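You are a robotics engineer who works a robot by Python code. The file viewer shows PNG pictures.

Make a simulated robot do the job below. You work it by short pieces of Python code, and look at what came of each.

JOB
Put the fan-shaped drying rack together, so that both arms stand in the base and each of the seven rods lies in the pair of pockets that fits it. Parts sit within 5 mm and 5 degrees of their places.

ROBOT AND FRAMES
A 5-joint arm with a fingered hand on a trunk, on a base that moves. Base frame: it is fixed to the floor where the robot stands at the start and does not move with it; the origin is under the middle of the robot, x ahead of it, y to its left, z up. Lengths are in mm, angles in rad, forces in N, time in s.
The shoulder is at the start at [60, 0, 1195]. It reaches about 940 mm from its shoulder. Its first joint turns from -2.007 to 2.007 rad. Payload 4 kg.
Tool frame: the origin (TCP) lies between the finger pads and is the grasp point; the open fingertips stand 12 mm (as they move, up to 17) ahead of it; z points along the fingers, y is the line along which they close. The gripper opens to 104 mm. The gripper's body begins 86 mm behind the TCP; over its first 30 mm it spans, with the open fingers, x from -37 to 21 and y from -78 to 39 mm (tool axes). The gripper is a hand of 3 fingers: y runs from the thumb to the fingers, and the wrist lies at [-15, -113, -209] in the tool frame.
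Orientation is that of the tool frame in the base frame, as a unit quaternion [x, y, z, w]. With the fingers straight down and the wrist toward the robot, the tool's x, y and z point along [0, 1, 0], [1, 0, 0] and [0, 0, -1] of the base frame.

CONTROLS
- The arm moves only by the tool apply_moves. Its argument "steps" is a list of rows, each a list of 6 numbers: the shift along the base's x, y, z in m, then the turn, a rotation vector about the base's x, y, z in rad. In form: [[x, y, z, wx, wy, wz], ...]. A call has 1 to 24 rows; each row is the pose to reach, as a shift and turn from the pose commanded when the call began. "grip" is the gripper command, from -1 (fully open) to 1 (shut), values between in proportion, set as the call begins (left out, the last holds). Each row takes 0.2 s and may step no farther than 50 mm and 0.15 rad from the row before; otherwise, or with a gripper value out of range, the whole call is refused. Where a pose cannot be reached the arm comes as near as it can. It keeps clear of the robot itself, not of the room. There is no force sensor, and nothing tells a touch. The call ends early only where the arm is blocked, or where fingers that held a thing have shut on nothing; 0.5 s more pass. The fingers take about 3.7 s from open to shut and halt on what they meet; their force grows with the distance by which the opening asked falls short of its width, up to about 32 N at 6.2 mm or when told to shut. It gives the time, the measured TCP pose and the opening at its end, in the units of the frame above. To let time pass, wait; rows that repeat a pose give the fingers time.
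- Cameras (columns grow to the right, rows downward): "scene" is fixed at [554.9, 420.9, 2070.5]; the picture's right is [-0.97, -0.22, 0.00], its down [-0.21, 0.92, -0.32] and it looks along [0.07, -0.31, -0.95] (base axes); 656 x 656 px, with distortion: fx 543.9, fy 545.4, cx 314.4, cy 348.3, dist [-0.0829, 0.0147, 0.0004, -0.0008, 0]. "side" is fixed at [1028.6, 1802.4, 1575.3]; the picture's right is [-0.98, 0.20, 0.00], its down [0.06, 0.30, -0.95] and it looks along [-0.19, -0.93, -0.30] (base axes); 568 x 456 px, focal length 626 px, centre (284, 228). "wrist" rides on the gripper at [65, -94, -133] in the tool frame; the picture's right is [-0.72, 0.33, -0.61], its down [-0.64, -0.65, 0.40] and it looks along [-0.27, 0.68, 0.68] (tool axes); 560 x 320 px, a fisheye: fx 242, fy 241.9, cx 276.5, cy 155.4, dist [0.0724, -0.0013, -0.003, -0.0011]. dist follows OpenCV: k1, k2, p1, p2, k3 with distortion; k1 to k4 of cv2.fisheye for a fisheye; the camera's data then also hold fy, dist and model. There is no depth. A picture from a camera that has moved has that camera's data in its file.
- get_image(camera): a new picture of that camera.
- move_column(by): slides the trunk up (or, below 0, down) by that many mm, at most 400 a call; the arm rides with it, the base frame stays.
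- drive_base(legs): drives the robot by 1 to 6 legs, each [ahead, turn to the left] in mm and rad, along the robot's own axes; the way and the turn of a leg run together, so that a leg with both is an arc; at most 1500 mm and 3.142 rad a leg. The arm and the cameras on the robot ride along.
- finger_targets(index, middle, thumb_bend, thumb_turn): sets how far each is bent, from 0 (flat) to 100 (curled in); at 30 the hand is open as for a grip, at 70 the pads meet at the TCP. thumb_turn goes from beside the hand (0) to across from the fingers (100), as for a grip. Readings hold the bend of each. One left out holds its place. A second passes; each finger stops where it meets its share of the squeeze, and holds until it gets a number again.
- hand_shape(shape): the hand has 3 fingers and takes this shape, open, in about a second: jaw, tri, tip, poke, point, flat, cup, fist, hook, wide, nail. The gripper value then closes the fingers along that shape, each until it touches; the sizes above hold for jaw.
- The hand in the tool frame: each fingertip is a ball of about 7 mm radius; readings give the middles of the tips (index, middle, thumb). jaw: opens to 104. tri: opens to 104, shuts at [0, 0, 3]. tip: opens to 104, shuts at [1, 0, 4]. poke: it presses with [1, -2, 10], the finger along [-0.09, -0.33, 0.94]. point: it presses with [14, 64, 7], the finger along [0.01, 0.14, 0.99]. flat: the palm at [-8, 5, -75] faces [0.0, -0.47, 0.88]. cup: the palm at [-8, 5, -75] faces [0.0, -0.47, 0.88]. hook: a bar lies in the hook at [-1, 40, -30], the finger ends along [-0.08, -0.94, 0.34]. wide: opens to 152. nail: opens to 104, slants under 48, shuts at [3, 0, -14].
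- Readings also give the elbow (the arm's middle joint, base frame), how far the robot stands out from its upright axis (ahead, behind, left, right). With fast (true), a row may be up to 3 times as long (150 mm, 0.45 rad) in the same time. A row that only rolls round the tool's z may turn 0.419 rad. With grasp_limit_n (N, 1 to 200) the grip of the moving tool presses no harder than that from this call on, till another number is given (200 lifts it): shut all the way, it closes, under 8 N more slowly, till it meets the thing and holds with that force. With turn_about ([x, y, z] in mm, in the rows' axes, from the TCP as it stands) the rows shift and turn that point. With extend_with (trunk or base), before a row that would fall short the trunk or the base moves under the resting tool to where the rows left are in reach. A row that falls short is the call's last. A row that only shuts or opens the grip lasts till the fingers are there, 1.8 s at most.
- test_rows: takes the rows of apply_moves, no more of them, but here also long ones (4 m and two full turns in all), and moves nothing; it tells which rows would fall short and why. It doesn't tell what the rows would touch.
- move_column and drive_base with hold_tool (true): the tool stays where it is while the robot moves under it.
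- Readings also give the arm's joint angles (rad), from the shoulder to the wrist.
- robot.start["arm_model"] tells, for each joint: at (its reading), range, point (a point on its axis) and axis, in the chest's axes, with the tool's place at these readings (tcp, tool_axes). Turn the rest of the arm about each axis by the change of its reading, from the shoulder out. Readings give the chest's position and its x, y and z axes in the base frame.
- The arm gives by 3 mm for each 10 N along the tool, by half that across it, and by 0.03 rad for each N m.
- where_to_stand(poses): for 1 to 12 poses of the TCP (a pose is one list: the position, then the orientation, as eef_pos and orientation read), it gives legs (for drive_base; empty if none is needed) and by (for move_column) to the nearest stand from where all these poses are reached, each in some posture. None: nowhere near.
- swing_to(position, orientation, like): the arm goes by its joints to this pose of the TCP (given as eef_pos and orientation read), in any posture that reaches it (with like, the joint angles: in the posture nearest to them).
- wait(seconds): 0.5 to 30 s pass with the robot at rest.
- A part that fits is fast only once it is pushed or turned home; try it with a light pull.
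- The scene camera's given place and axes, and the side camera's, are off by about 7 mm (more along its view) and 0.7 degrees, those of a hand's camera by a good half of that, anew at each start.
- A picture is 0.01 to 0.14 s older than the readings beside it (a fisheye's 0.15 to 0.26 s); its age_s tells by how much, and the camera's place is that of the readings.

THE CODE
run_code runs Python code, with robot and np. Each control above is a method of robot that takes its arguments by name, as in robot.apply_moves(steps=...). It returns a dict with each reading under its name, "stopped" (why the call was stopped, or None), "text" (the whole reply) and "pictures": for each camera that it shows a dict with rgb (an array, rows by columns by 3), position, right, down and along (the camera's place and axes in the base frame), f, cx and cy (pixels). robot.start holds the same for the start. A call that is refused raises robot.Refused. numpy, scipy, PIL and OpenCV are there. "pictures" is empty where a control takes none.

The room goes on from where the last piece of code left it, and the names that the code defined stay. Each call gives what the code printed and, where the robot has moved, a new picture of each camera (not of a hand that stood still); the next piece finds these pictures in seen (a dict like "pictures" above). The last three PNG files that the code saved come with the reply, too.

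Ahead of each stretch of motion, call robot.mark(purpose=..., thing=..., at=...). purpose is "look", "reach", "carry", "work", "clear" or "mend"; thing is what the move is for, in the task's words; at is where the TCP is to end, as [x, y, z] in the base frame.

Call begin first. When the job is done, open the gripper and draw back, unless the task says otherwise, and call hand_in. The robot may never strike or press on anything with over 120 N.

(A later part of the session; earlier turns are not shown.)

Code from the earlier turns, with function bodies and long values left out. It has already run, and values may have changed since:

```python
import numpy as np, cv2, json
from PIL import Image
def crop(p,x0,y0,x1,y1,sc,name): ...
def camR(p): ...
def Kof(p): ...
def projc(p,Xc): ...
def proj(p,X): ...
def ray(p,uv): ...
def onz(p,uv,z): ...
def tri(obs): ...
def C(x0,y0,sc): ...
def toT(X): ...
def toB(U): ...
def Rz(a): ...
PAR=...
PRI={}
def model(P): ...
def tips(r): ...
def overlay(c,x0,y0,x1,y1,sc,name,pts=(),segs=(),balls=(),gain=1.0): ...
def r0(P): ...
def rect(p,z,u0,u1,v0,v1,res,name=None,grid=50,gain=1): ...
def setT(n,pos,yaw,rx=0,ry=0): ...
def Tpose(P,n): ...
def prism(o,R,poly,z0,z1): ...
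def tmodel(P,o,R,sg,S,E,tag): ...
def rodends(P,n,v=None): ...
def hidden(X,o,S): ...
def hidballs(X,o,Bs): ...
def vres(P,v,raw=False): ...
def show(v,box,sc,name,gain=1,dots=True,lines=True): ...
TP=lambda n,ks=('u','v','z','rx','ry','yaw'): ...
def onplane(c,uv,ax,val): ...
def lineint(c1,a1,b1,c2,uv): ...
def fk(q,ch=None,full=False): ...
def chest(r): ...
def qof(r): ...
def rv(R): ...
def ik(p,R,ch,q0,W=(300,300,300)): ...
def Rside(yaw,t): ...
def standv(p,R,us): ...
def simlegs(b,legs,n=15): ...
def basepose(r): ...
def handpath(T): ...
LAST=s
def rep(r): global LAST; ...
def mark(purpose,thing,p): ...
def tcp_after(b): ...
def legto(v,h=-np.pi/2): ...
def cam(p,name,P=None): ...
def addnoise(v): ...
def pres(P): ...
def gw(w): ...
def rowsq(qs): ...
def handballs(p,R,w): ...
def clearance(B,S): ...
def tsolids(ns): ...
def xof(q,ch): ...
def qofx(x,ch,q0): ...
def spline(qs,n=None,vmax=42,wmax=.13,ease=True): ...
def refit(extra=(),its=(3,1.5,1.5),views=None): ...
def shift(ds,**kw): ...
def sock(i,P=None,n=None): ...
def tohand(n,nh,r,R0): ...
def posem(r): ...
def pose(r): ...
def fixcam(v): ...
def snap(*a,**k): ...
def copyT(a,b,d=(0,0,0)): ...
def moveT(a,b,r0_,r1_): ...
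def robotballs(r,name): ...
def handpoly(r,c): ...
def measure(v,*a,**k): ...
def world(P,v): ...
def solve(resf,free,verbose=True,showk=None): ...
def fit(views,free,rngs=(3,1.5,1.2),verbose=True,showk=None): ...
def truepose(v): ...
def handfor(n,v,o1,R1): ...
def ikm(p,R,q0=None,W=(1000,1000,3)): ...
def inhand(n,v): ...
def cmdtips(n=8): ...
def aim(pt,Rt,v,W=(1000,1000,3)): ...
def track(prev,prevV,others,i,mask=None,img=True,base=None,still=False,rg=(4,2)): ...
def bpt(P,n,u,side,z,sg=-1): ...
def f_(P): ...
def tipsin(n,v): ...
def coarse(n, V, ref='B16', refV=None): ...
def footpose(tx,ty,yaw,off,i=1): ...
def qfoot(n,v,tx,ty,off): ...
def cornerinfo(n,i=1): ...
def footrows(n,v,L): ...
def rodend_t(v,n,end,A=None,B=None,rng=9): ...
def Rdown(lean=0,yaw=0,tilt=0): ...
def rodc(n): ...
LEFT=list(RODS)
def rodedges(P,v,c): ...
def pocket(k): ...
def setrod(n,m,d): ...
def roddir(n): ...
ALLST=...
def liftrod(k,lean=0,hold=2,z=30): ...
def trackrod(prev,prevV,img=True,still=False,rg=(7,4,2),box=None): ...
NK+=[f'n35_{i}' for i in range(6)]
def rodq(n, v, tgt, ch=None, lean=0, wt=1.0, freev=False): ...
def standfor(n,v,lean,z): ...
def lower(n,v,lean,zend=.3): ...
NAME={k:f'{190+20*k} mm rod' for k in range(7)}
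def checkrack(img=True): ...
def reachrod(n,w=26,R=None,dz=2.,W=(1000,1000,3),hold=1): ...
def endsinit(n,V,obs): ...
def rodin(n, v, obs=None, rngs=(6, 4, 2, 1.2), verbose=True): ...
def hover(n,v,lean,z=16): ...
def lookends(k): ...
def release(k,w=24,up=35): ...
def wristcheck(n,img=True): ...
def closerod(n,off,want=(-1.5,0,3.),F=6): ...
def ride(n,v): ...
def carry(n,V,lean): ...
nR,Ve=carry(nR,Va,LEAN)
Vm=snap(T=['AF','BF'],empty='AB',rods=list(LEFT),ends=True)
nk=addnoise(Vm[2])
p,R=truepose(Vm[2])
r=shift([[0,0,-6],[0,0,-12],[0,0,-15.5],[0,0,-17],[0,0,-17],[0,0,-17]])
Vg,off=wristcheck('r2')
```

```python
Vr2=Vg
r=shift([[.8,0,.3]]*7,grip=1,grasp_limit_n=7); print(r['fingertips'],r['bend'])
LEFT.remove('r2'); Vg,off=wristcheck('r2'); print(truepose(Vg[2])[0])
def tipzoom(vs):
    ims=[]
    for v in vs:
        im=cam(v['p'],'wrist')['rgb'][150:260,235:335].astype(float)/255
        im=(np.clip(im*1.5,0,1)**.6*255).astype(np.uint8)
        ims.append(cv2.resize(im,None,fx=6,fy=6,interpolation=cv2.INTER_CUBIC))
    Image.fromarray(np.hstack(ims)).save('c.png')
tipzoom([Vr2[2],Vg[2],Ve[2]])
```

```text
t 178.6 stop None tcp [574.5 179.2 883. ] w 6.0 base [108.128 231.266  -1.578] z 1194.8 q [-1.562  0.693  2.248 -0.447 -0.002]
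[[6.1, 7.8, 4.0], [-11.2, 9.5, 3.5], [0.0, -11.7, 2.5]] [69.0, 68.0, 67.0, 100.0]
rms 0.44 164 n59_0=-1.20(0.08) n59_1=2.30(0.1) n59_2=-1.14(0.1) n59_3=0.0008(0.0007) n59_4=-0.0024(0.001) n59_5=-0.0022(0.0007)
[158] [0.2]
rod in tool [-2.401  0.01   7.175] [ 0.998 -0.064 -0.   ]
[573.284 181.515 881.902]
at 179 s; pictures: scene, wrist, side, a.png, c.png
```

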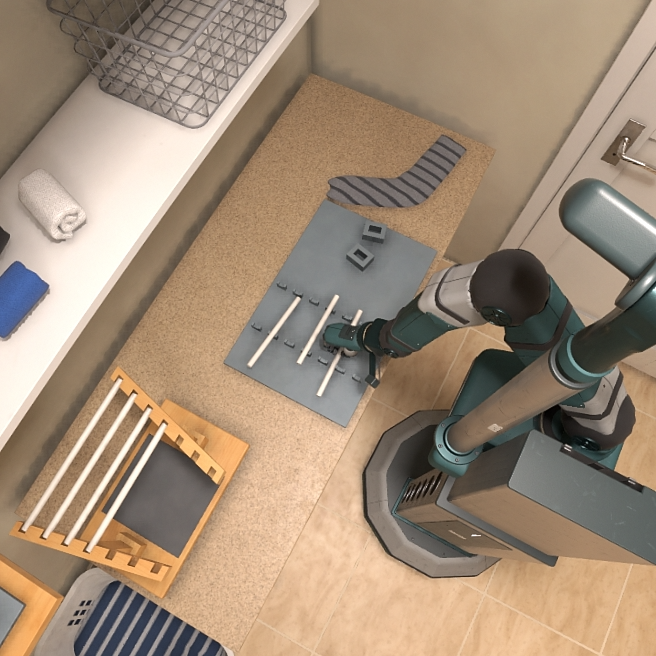

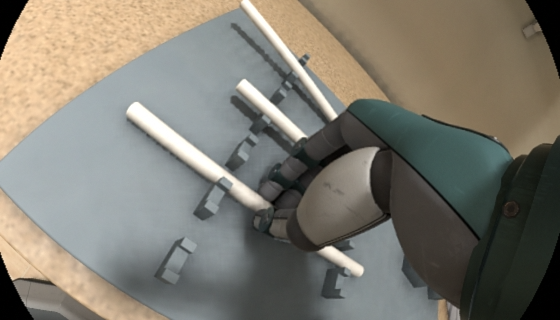

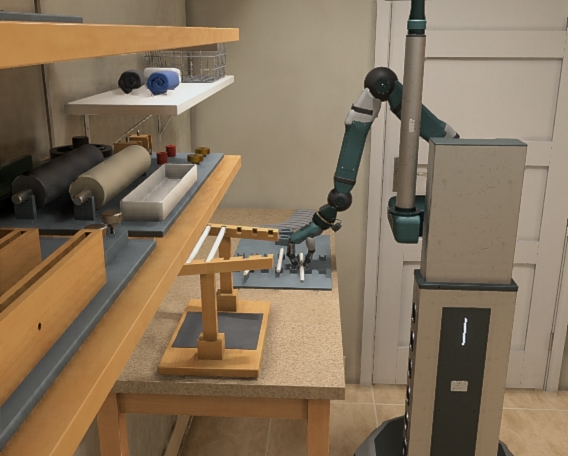

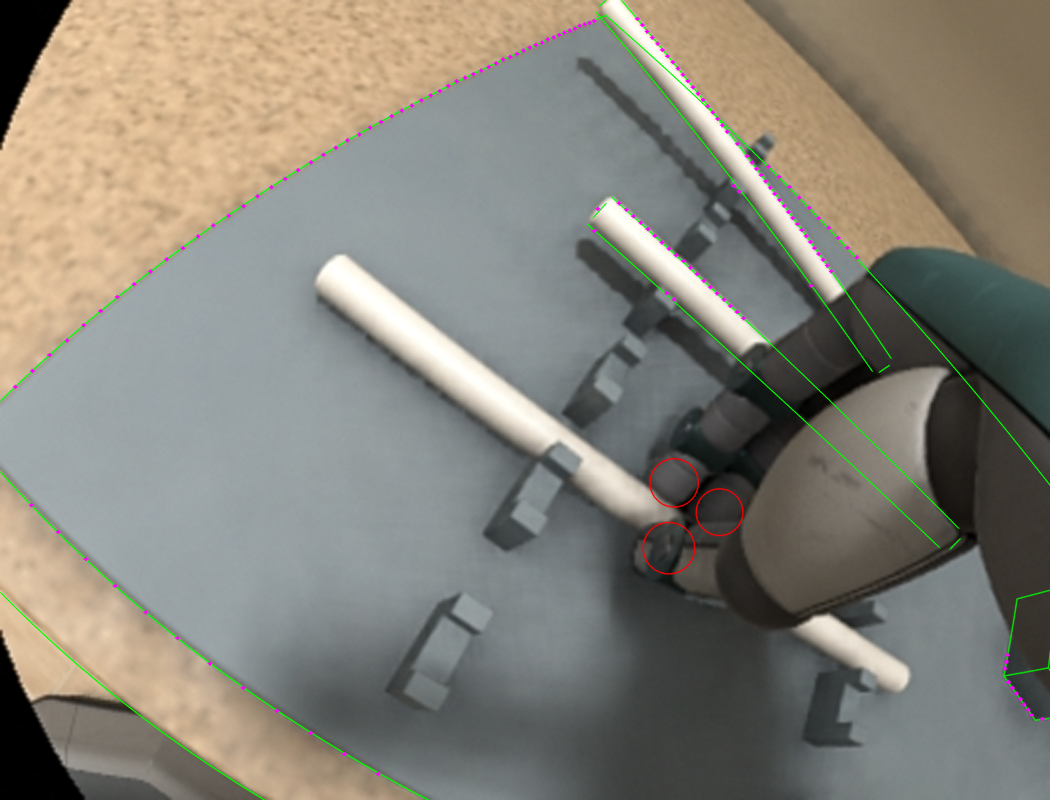

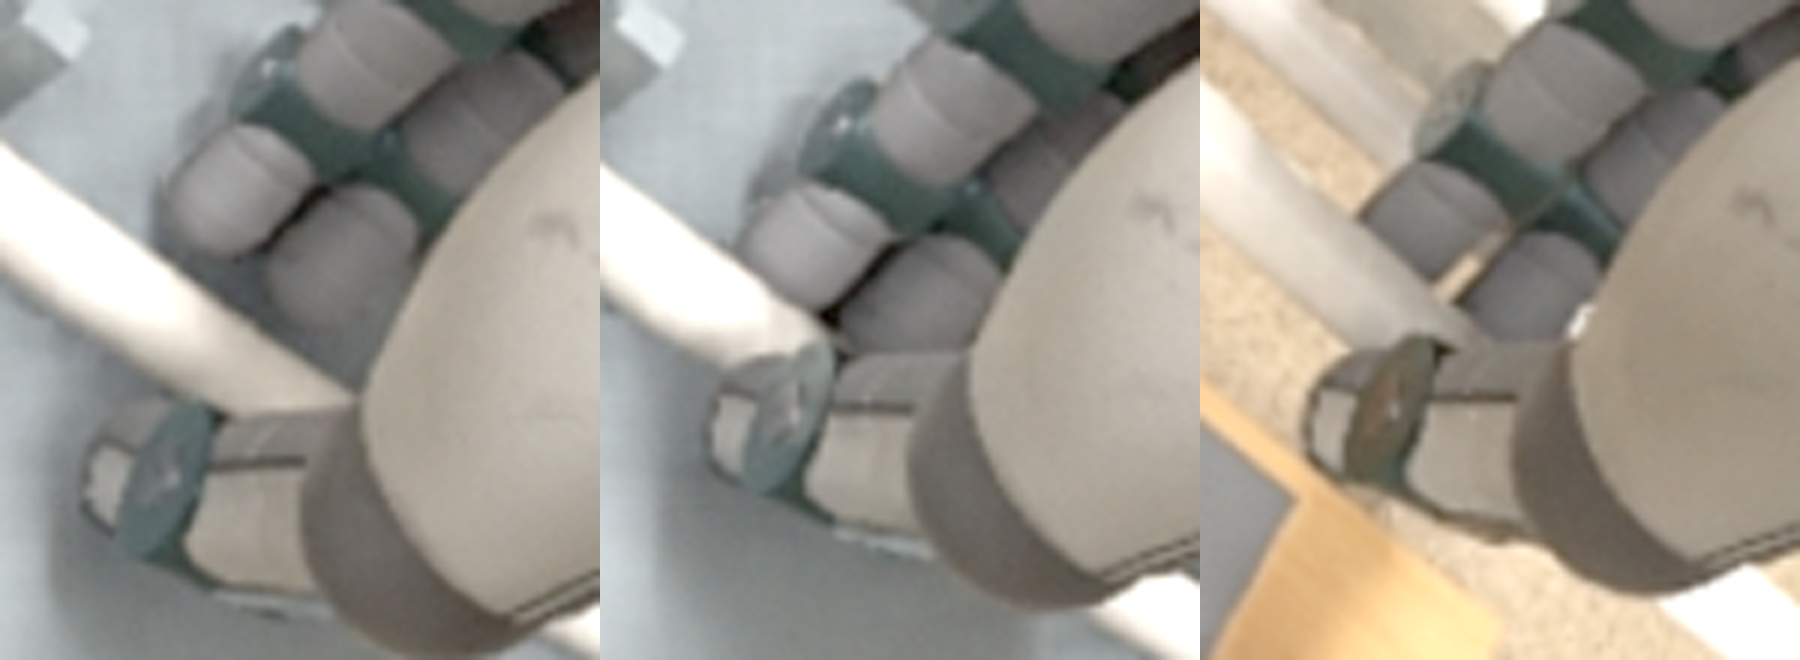

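```python
LEFT.append('r2')
mark('mend',NAME[2],np.array([573.3,179.3,917.]))
r=shift([[0,0,z] for z in (0,1,6,16,27,35)],grip=gw(40),grasp_limit_n=10); print(r['fingertips'])
r=rep(robot.hand_shape(shape='nail')); print(r['fingertips'],r['bend']); print(r['text'])
```

```text
t 181.1 stop None tcp [575.  178.3 916.5] w 39.3 base [108.251 231.195  -1.578] z 1194.8 q [-1.56   0.59   2.272 -0.367 -0.002]
[[6.0, 27.0, 4.0], [-10.9, 27.3, 3.6], [0.6, -27.5, 3.6]]
t 182.0 stop None tcp [574.9 178.3 916.5] w 92.7 base [108.128 231.266  -1.578] z 1194.8 q [-1.56   0.59   2.272 -0.367 -0.002]
[[1.3, 57.9, 1.8], [-8.9, -4.3, -42.9], [-0.3, -58.6, 1.7]] [32.0, 91.0, 33.0, 97.0]
time: 182.0
eef_pos: [601.0, 24.8, 917.0]
orientation: [0.798, 0.603, 0.0, 0.001]
width: 92.7
shape: nail
bend: [32.0, 91.0, 33.0, 97.0]
fingertips: [[1.3, 57.9, 1.8], [-8.9, -4.3, -42.9], [-0.3, -58.6, 1.7]]
joint angles: [-1.56, 0.59, 0.0, 2.272, 0.0, -0.367, -0.002]
elbow: [356.7, 75.8, 1455.1]
trunk travel left (down, up): [-708.0, 282.0]
robot x, y, heading: [162.6, 194.9, -1.842]
stands out: [286.0, 286.0, 535.0, 326.0]
chest position: [164.3, 195.4, 1194.8]
chest axes: [[-0.2653, -0.9642, 0.0], [0.9642, -0.2653, -0.0002], [0.0002, 0.0, 1.0]]
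at 182 s; pictures: scene, wrist, side
```

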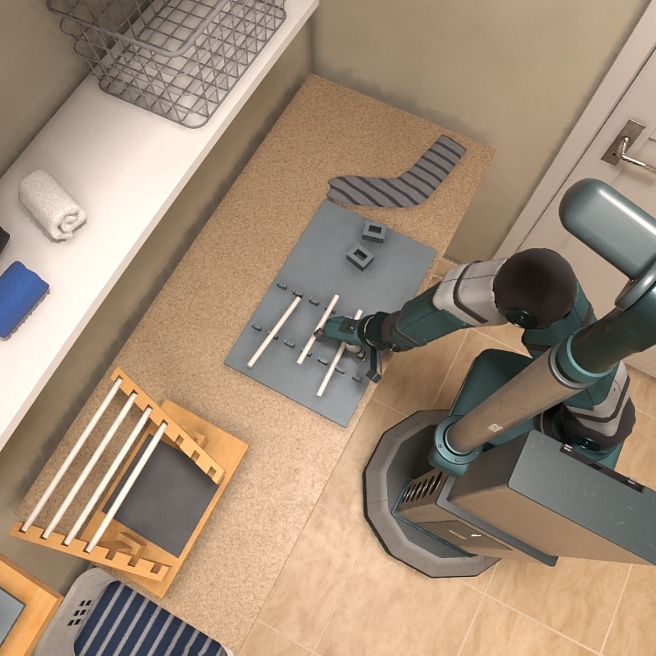

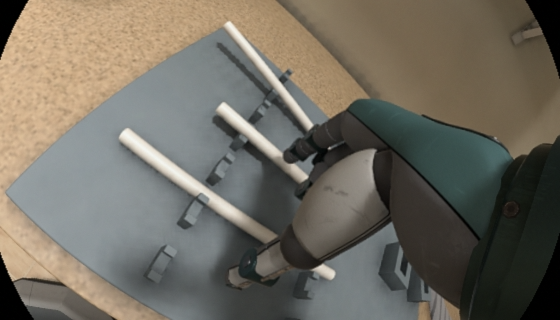

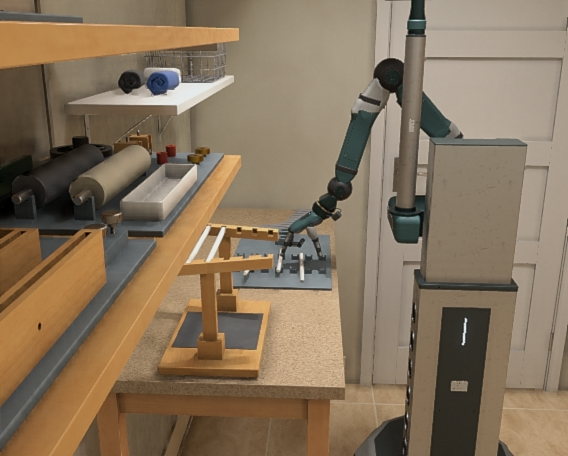

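```python
r=shift([[0,0,-z] for z in np.linspace(0,1,13)**2*14],grip=gw(22)); print(r['fingertips'],r['bend'])
def refit_r2(img=True):
    Vm=snap(T=['AF','BF'],empty='AB',rods=list(LEFT),ends=True);nk=addnoise(Vm[2]);del NK[-6:]
    for k in nk: PRI[k]=(0,1 if int(k[-1])<3 else .003)
    Vm[2]['skip']=['x','table','r2']; fit([Vm[2]],nk,(3.5,2,1.2))
    Vm[2]['skip']=['x','table']; Vm[1]['ends']=False
    for v in Vm[:2]: v['skip']=ALLST
    PRI['r2z']=(874.5,.4)
    fit(Vm,['r2'+k for k in 'uvza'],(5,3,1.5,1.2))
    p,R=truepose(Vm[2]);print(p,pose(LAST)[0],'rod in tool',R.T@(rodc('r2')-p),R.T@roddir('r2'))
    if img: show(Vm[2],(0,0,420,320),2.5,'a.png'); show(Vm[1],(270,220,330,285),14,'b.png')
    return Vm,R.T@(rodc('r2')-p)
Vm,off=refit_r2()
```

```text
t 188.4 stop None tcp [574.3 179.2 902.5] w 21.6 base [108.225 231.292  -1.578] z 1194.8 q [-1.562  0.632  2.264 -0.4   -0.002]
[[1.8, 17.9, -14.5], [-9.3, -4.1, -47.1], [1.8, -18.8, -15.1]] [72.0, 93.0, 50.0, 100.0]
rms 0.44 206 n60_0=-0.93(0.07) n60_1=1.89(0.1) n60_2=0.1712(0.1) n60_3=-0.0008(0.0005) n60_4=-0.0041(0.001) n60_5=-0.0027(0.0004)
[200] [0.22]
rms 0.52 450 r2u=571.81(0.1) r2v=181.29(0.4) r2z=874.63(0.2) r2a=-0.0401(0.001)
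[148, 33, 265] [0.23, 0.24, 0.29]
[573.326 181.084 902.702] [574.256 179.191 902.531] rod in tool [ 0.233 -1.639 28.068] [ 0.998 -0.057 -0.002]
at 188 s; pictures: scene, wrist, side, a.png, b.png
```

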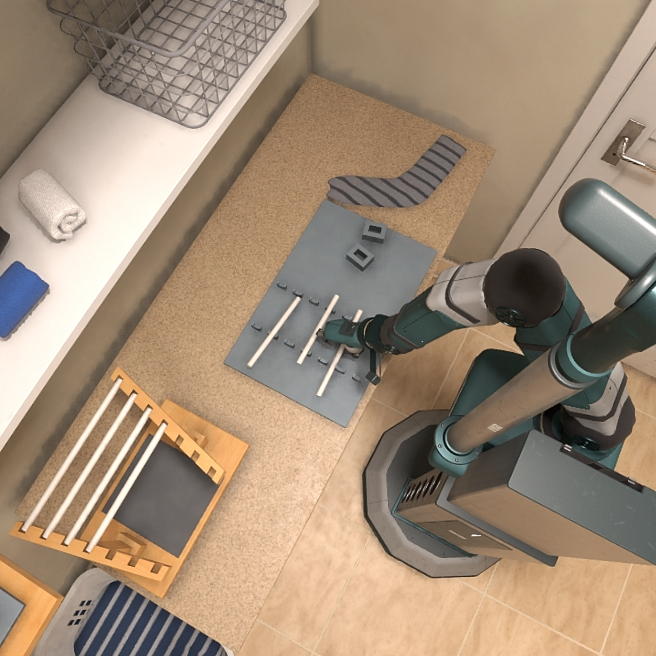

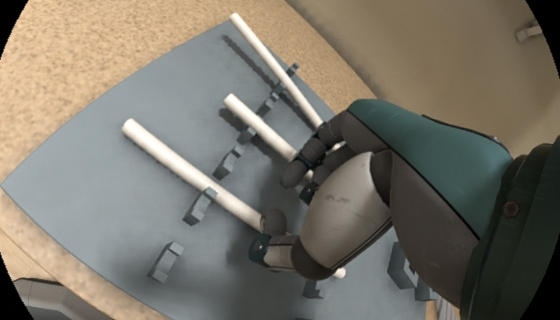

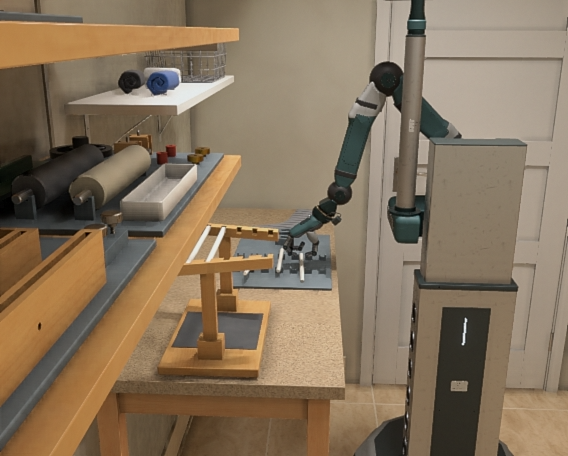

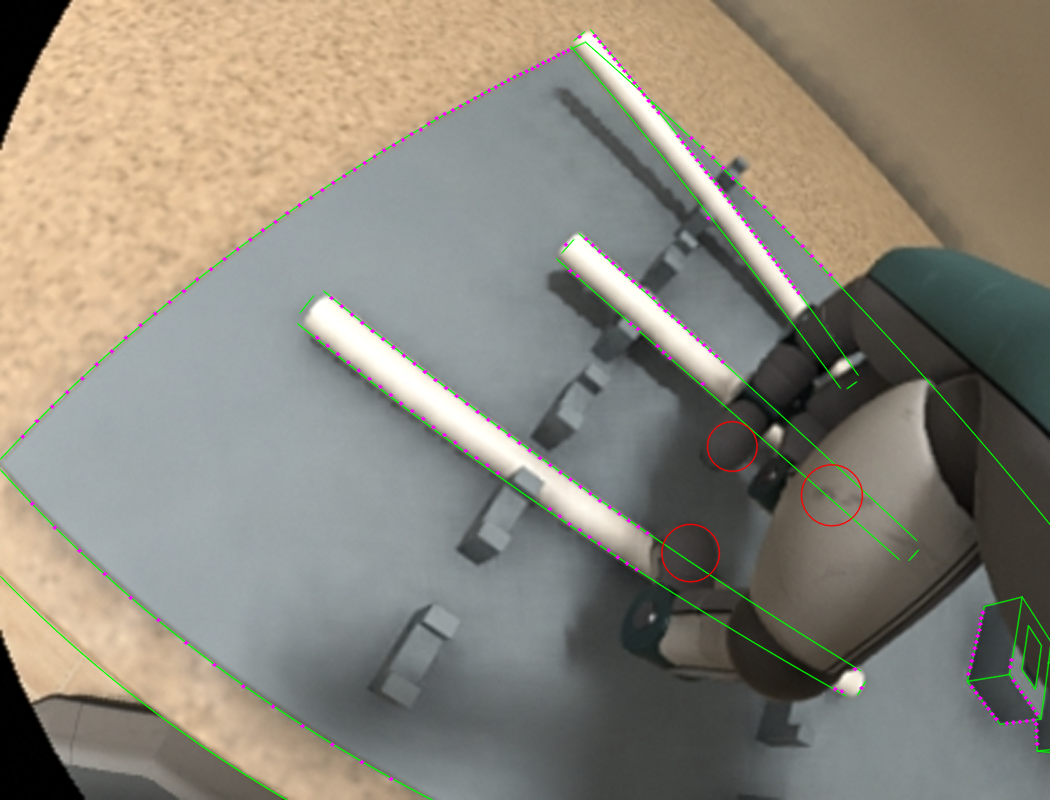

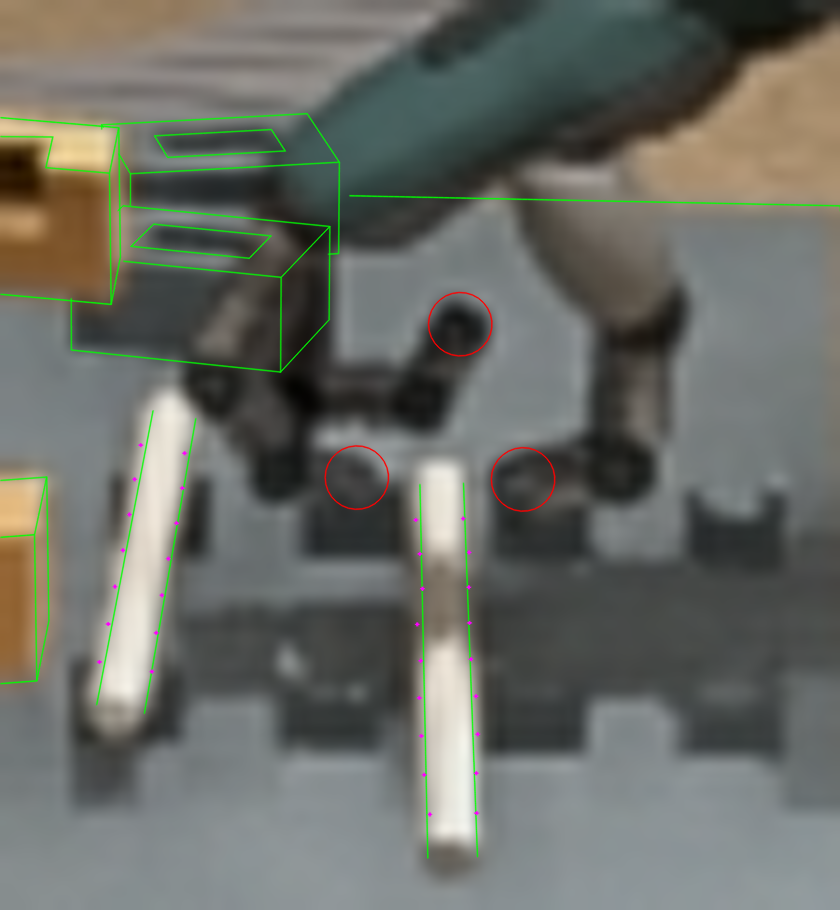

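```python
A,B=rodends(PAR,'r2');up=np.array([0,0,4.]);a=rodend_t(Vm[0],'r2',0,A+up,B+up,rng=3)[0]-up;b=rodend_t(Vm[0],'r2',1,A+up,B+up,rng=3)[0]-up
print(a,b,(a+b)/2,np.linalg.norm(b-a))
A0,B0=rodends(PAR,'r0');a0=rodend_t(Vm[0],'r0',0,A0+up,B0+up,rng=3)[0]-up;b0=rodend_t(Vm[0],'r0',1,A0+up,B0+up,rng=3)[0]-up
print((a0+b0)/2,rodc('r0'),np.linalg.norm(b0-a0))
vc=((a+b)/2)[1]-(((a0+b0)/2)[1]-rodc('r0')[1]); vc=.7*vc+.3*PAR['r2v']; print(vc); assert abs(vc-180.3)<2.5
p=truepose(Vm[2])[0]; d=np.array([572.6,vc-1.8,860.6])-p; print(d)
r=shift([d*[.5,.5,.2],d*[.9,.9,.5],d*[1,1,.75],d*[1,1,.9],d*[1,1,.97],d,d,d]); print(r['fingertips'])
Vg,off=wristcheck('r2'); print(truepose(Vg[2])[0]); show(Vg[1],(270,230,330,295),14,'b.png')
```

```text
[576.53   63.457 874.628] [567.325 293.015 874.628] [571.928 178.236 874.628] 229.7419159980895
[639.67  155.669 888.926] [639.672 157.132 888.926] 189.25356513348996
180.1764441116807
[ -0.726  -2.707 -42.102]
t 190.1 stop None tcp [573.3 176.7 862.2] w 22.0 base [108.058 231.143  -1.578] z 1194.9 q [-1.557  0.757  2.229 -0.49  -0.005]
[[1.8, 17.9, -14.5], [-9.3, -4.1, -47.1], [1.8, -18.8, -15.1]]
rms 0.57 214 n61_0=-0.60(0.08) n61_1=1.76(0.2) n61_2=-0.77(0.09) n61_3=0.0015(0.001) n61_4=-0.0042(0.0007) n61_5=-0.0001(0.001)
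[208] [0.35]
rod in tool [  2.78   -0.876 -13.176] [ 0.998 -0.057 -0.002]
[572.689 178.474 861.459]
at 190 s; pictures: scene, wrist, side, a.png, b.png
```

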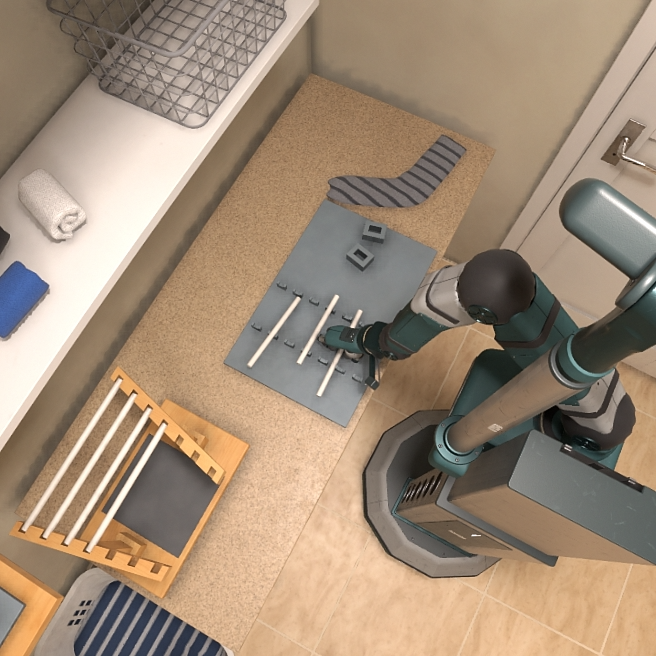

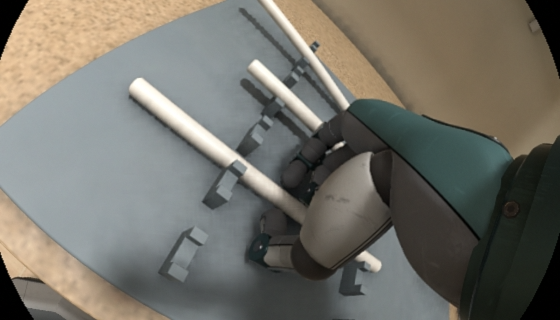

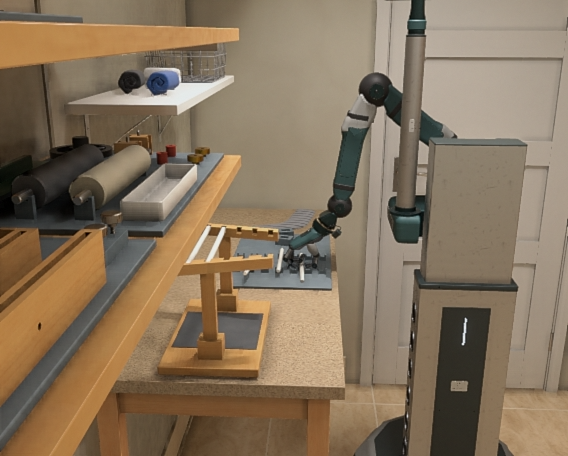

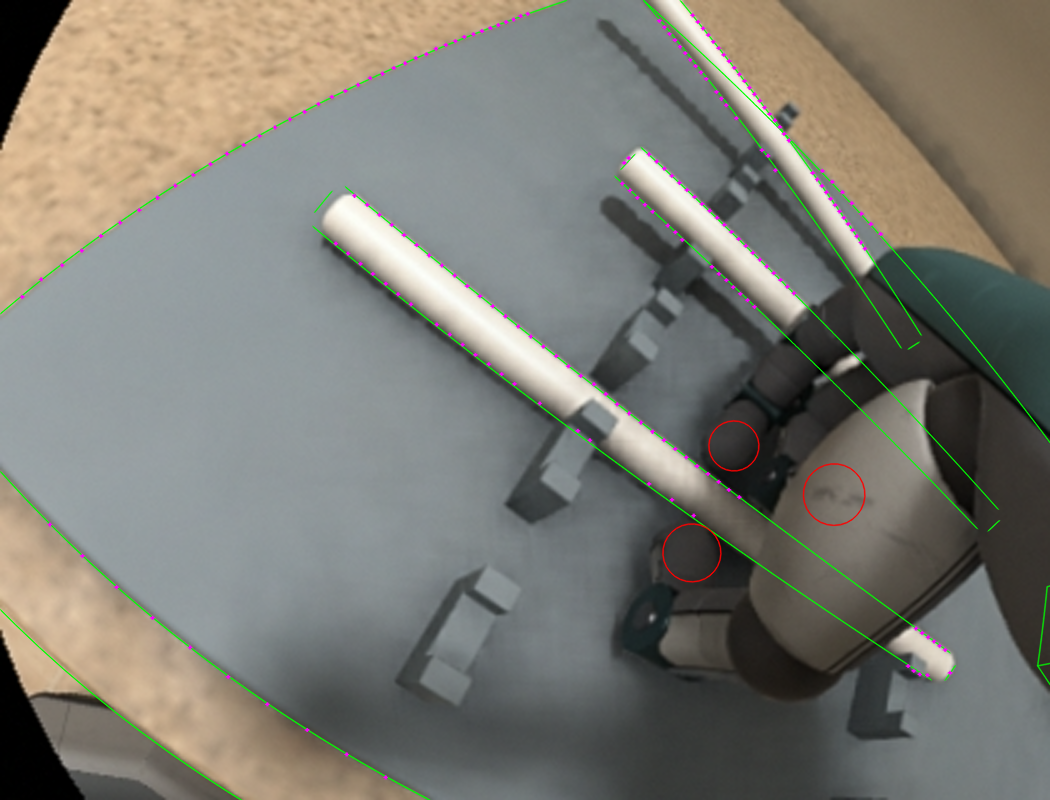

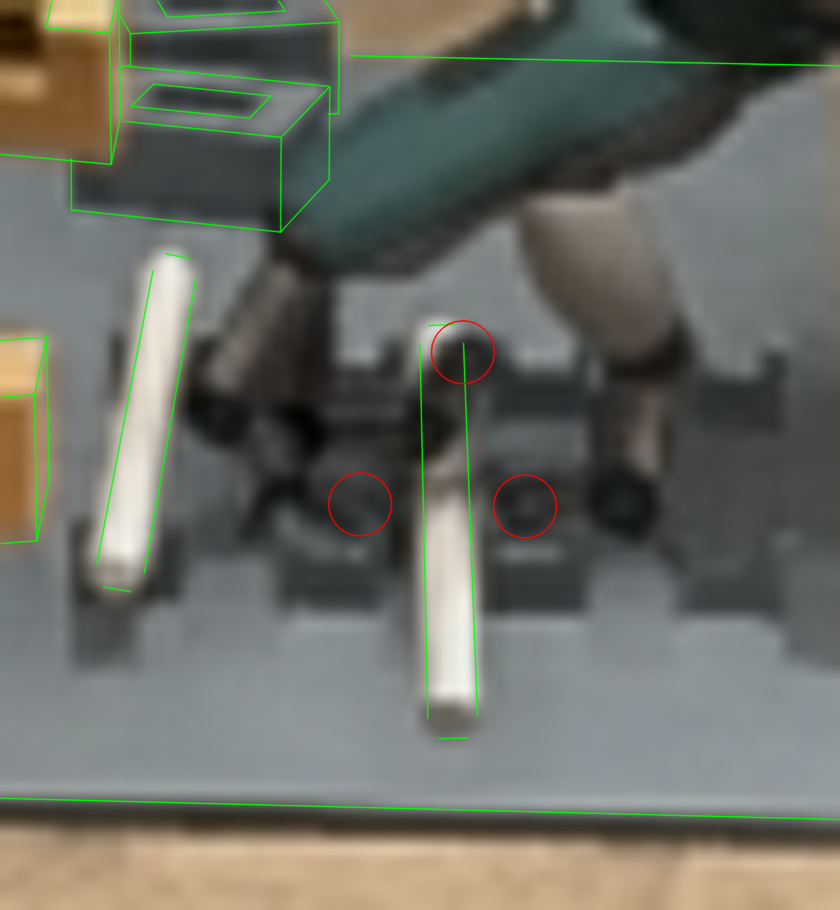

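```python
PAR['r2v']=179.5; Vr2=Vg
r=shift([[0,0,-.6]]*7,grip=1,grasp_limit_n=5); print(r['fingertips'],r['bend'])
LEFT.remove('r2'); Vg,off=wristcheck('r2'); print(truepose(Vg[2])[0]); tipzoom([Vr2[2],Vg[2]]); show(Vg[1],(270,230,330,295),14,'b.png')
```

```text
t 192.7 stop None tcp [573.9 176.7 861.8] w 8.8 base [108.006 231.337  -1.578] z 1194.8 q [-1.557  0.759  2.227 -0.492 -0.005]
[[3.7, 10.0, -14.9], [-8.0, -2.8, -55.6], [2.2, -13.4, -16.2]] [75.0, 99.0, 50.0, 100.0]
rms 0.45 151 n62_0=-0.83(0.1) n62_1=1.54(0.1) n62_2=-1.11(0.1) n62_3=0.0050(0.001) n62_4=-0.0018(0.001) n62_5=-0.0009(0.001)
[145] [0.23]
rod in tool [  1.247  -1.209 -13.891] [ 0.998 -0.058  0.002]
[573.044 178.258 860.739]
at 193 s; pictures: scene, wrist, side, a.png, c.png, b.png
```

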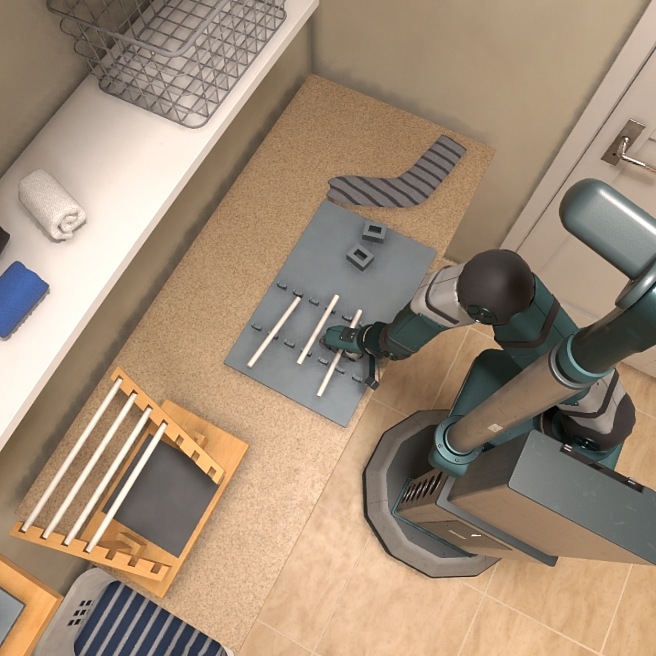

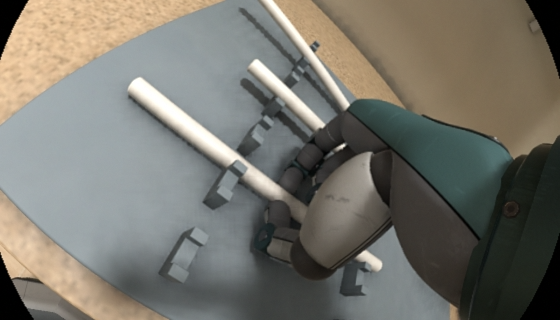

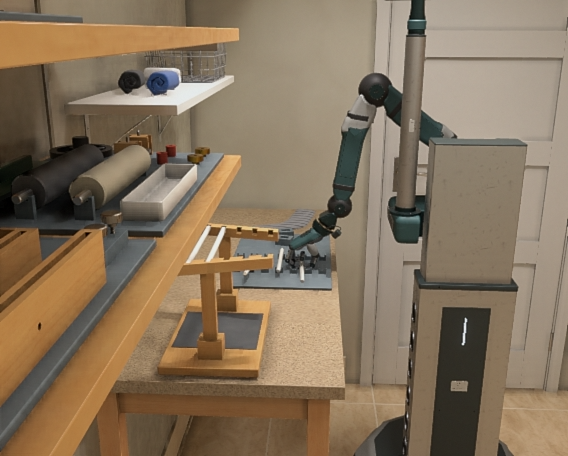

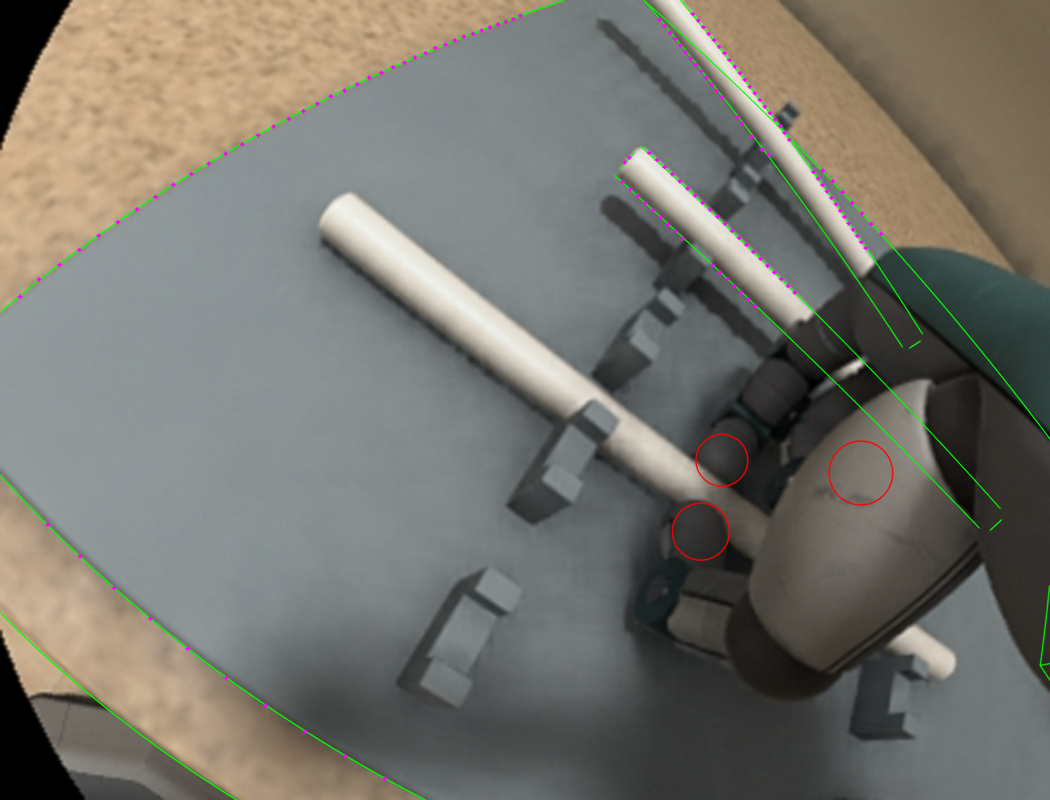

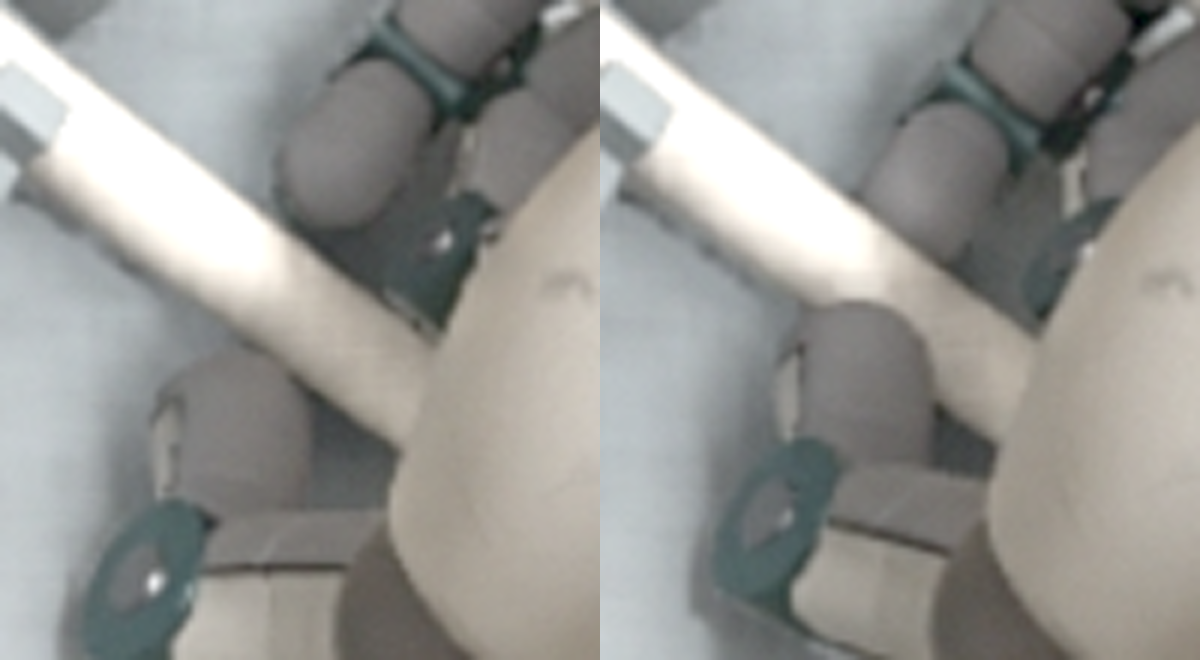

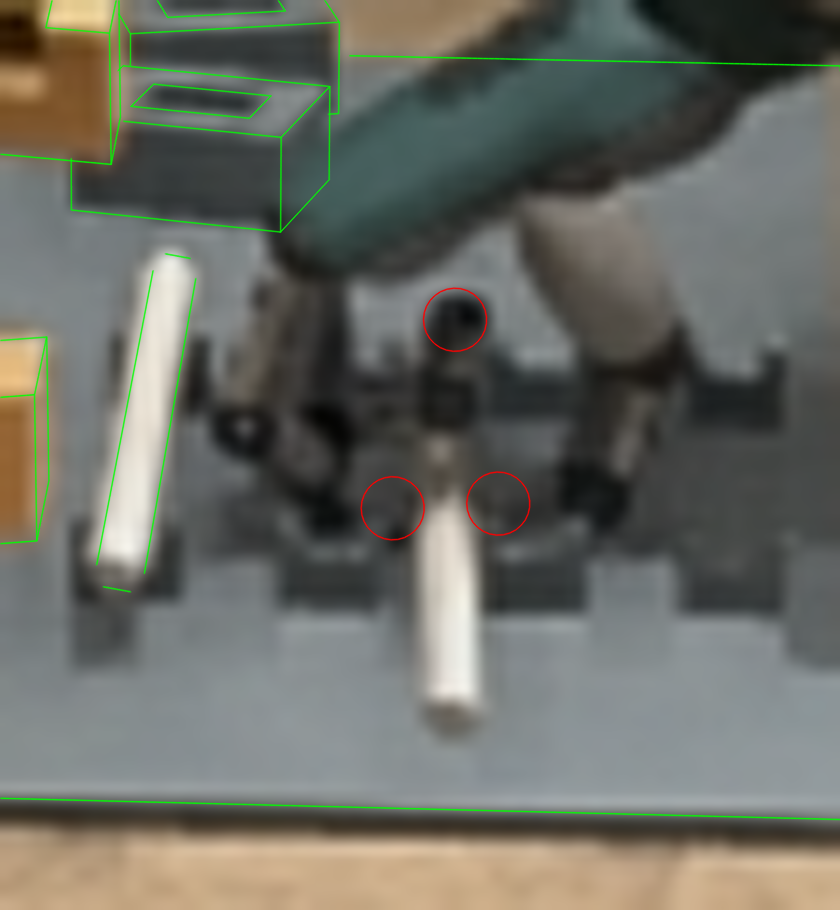

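```python
mark('carry',NAME[2],pocket(2).mean(0)+[6,0,-13])
r=shift([[0,0,z] for z in (3,9,17,25,31,31,31)]); print(r['fingertips'],r['bend'])
nR,Va=trackrod('r2',Vg); tipzoom([Vg[2],Va[2]])
```

```text
t 194.2 stop None tcp [573.7 176.8 891.6] w 6.6 base [108.347 231.221  -1.578] z 1194.8 q [-1.557  0.665  2.257 -0.426 -0.005]
[[2.7, 8.7, -13.6], [-9.8, -3.1, -56.7], [2.8, -12.9, -14.8]] [75.0, 100.0, 50.0, 100.0]
rms 0.62 283 r2_17u=577.74(0.3) r2_17v=186.85(0.3) r2_17z=894.90(0.4) r2_17a=0.0244(0.003) r2_17b=-0.0787(0.004) n63_0=-1.45(0.07) n63_1=1.75(0.2) n63_2=-0.84(0.1) n63_3=-0.0005(0.0006) n63_4=-0.0028(0.001) n63_5=-0.0021(0.0005)
[19, 9, 244] [0.51, 0.86, 0.25]
in tool [ 8.427  5.372 -4.193] [0.997 0.006 0.075] ends-pockets [[-144.5, -452.4, -198.8], [-138.2, -454.1, -217.1]]
at 194 s; pictures: scene, wrist, side, a.png, b.png, c.png
```

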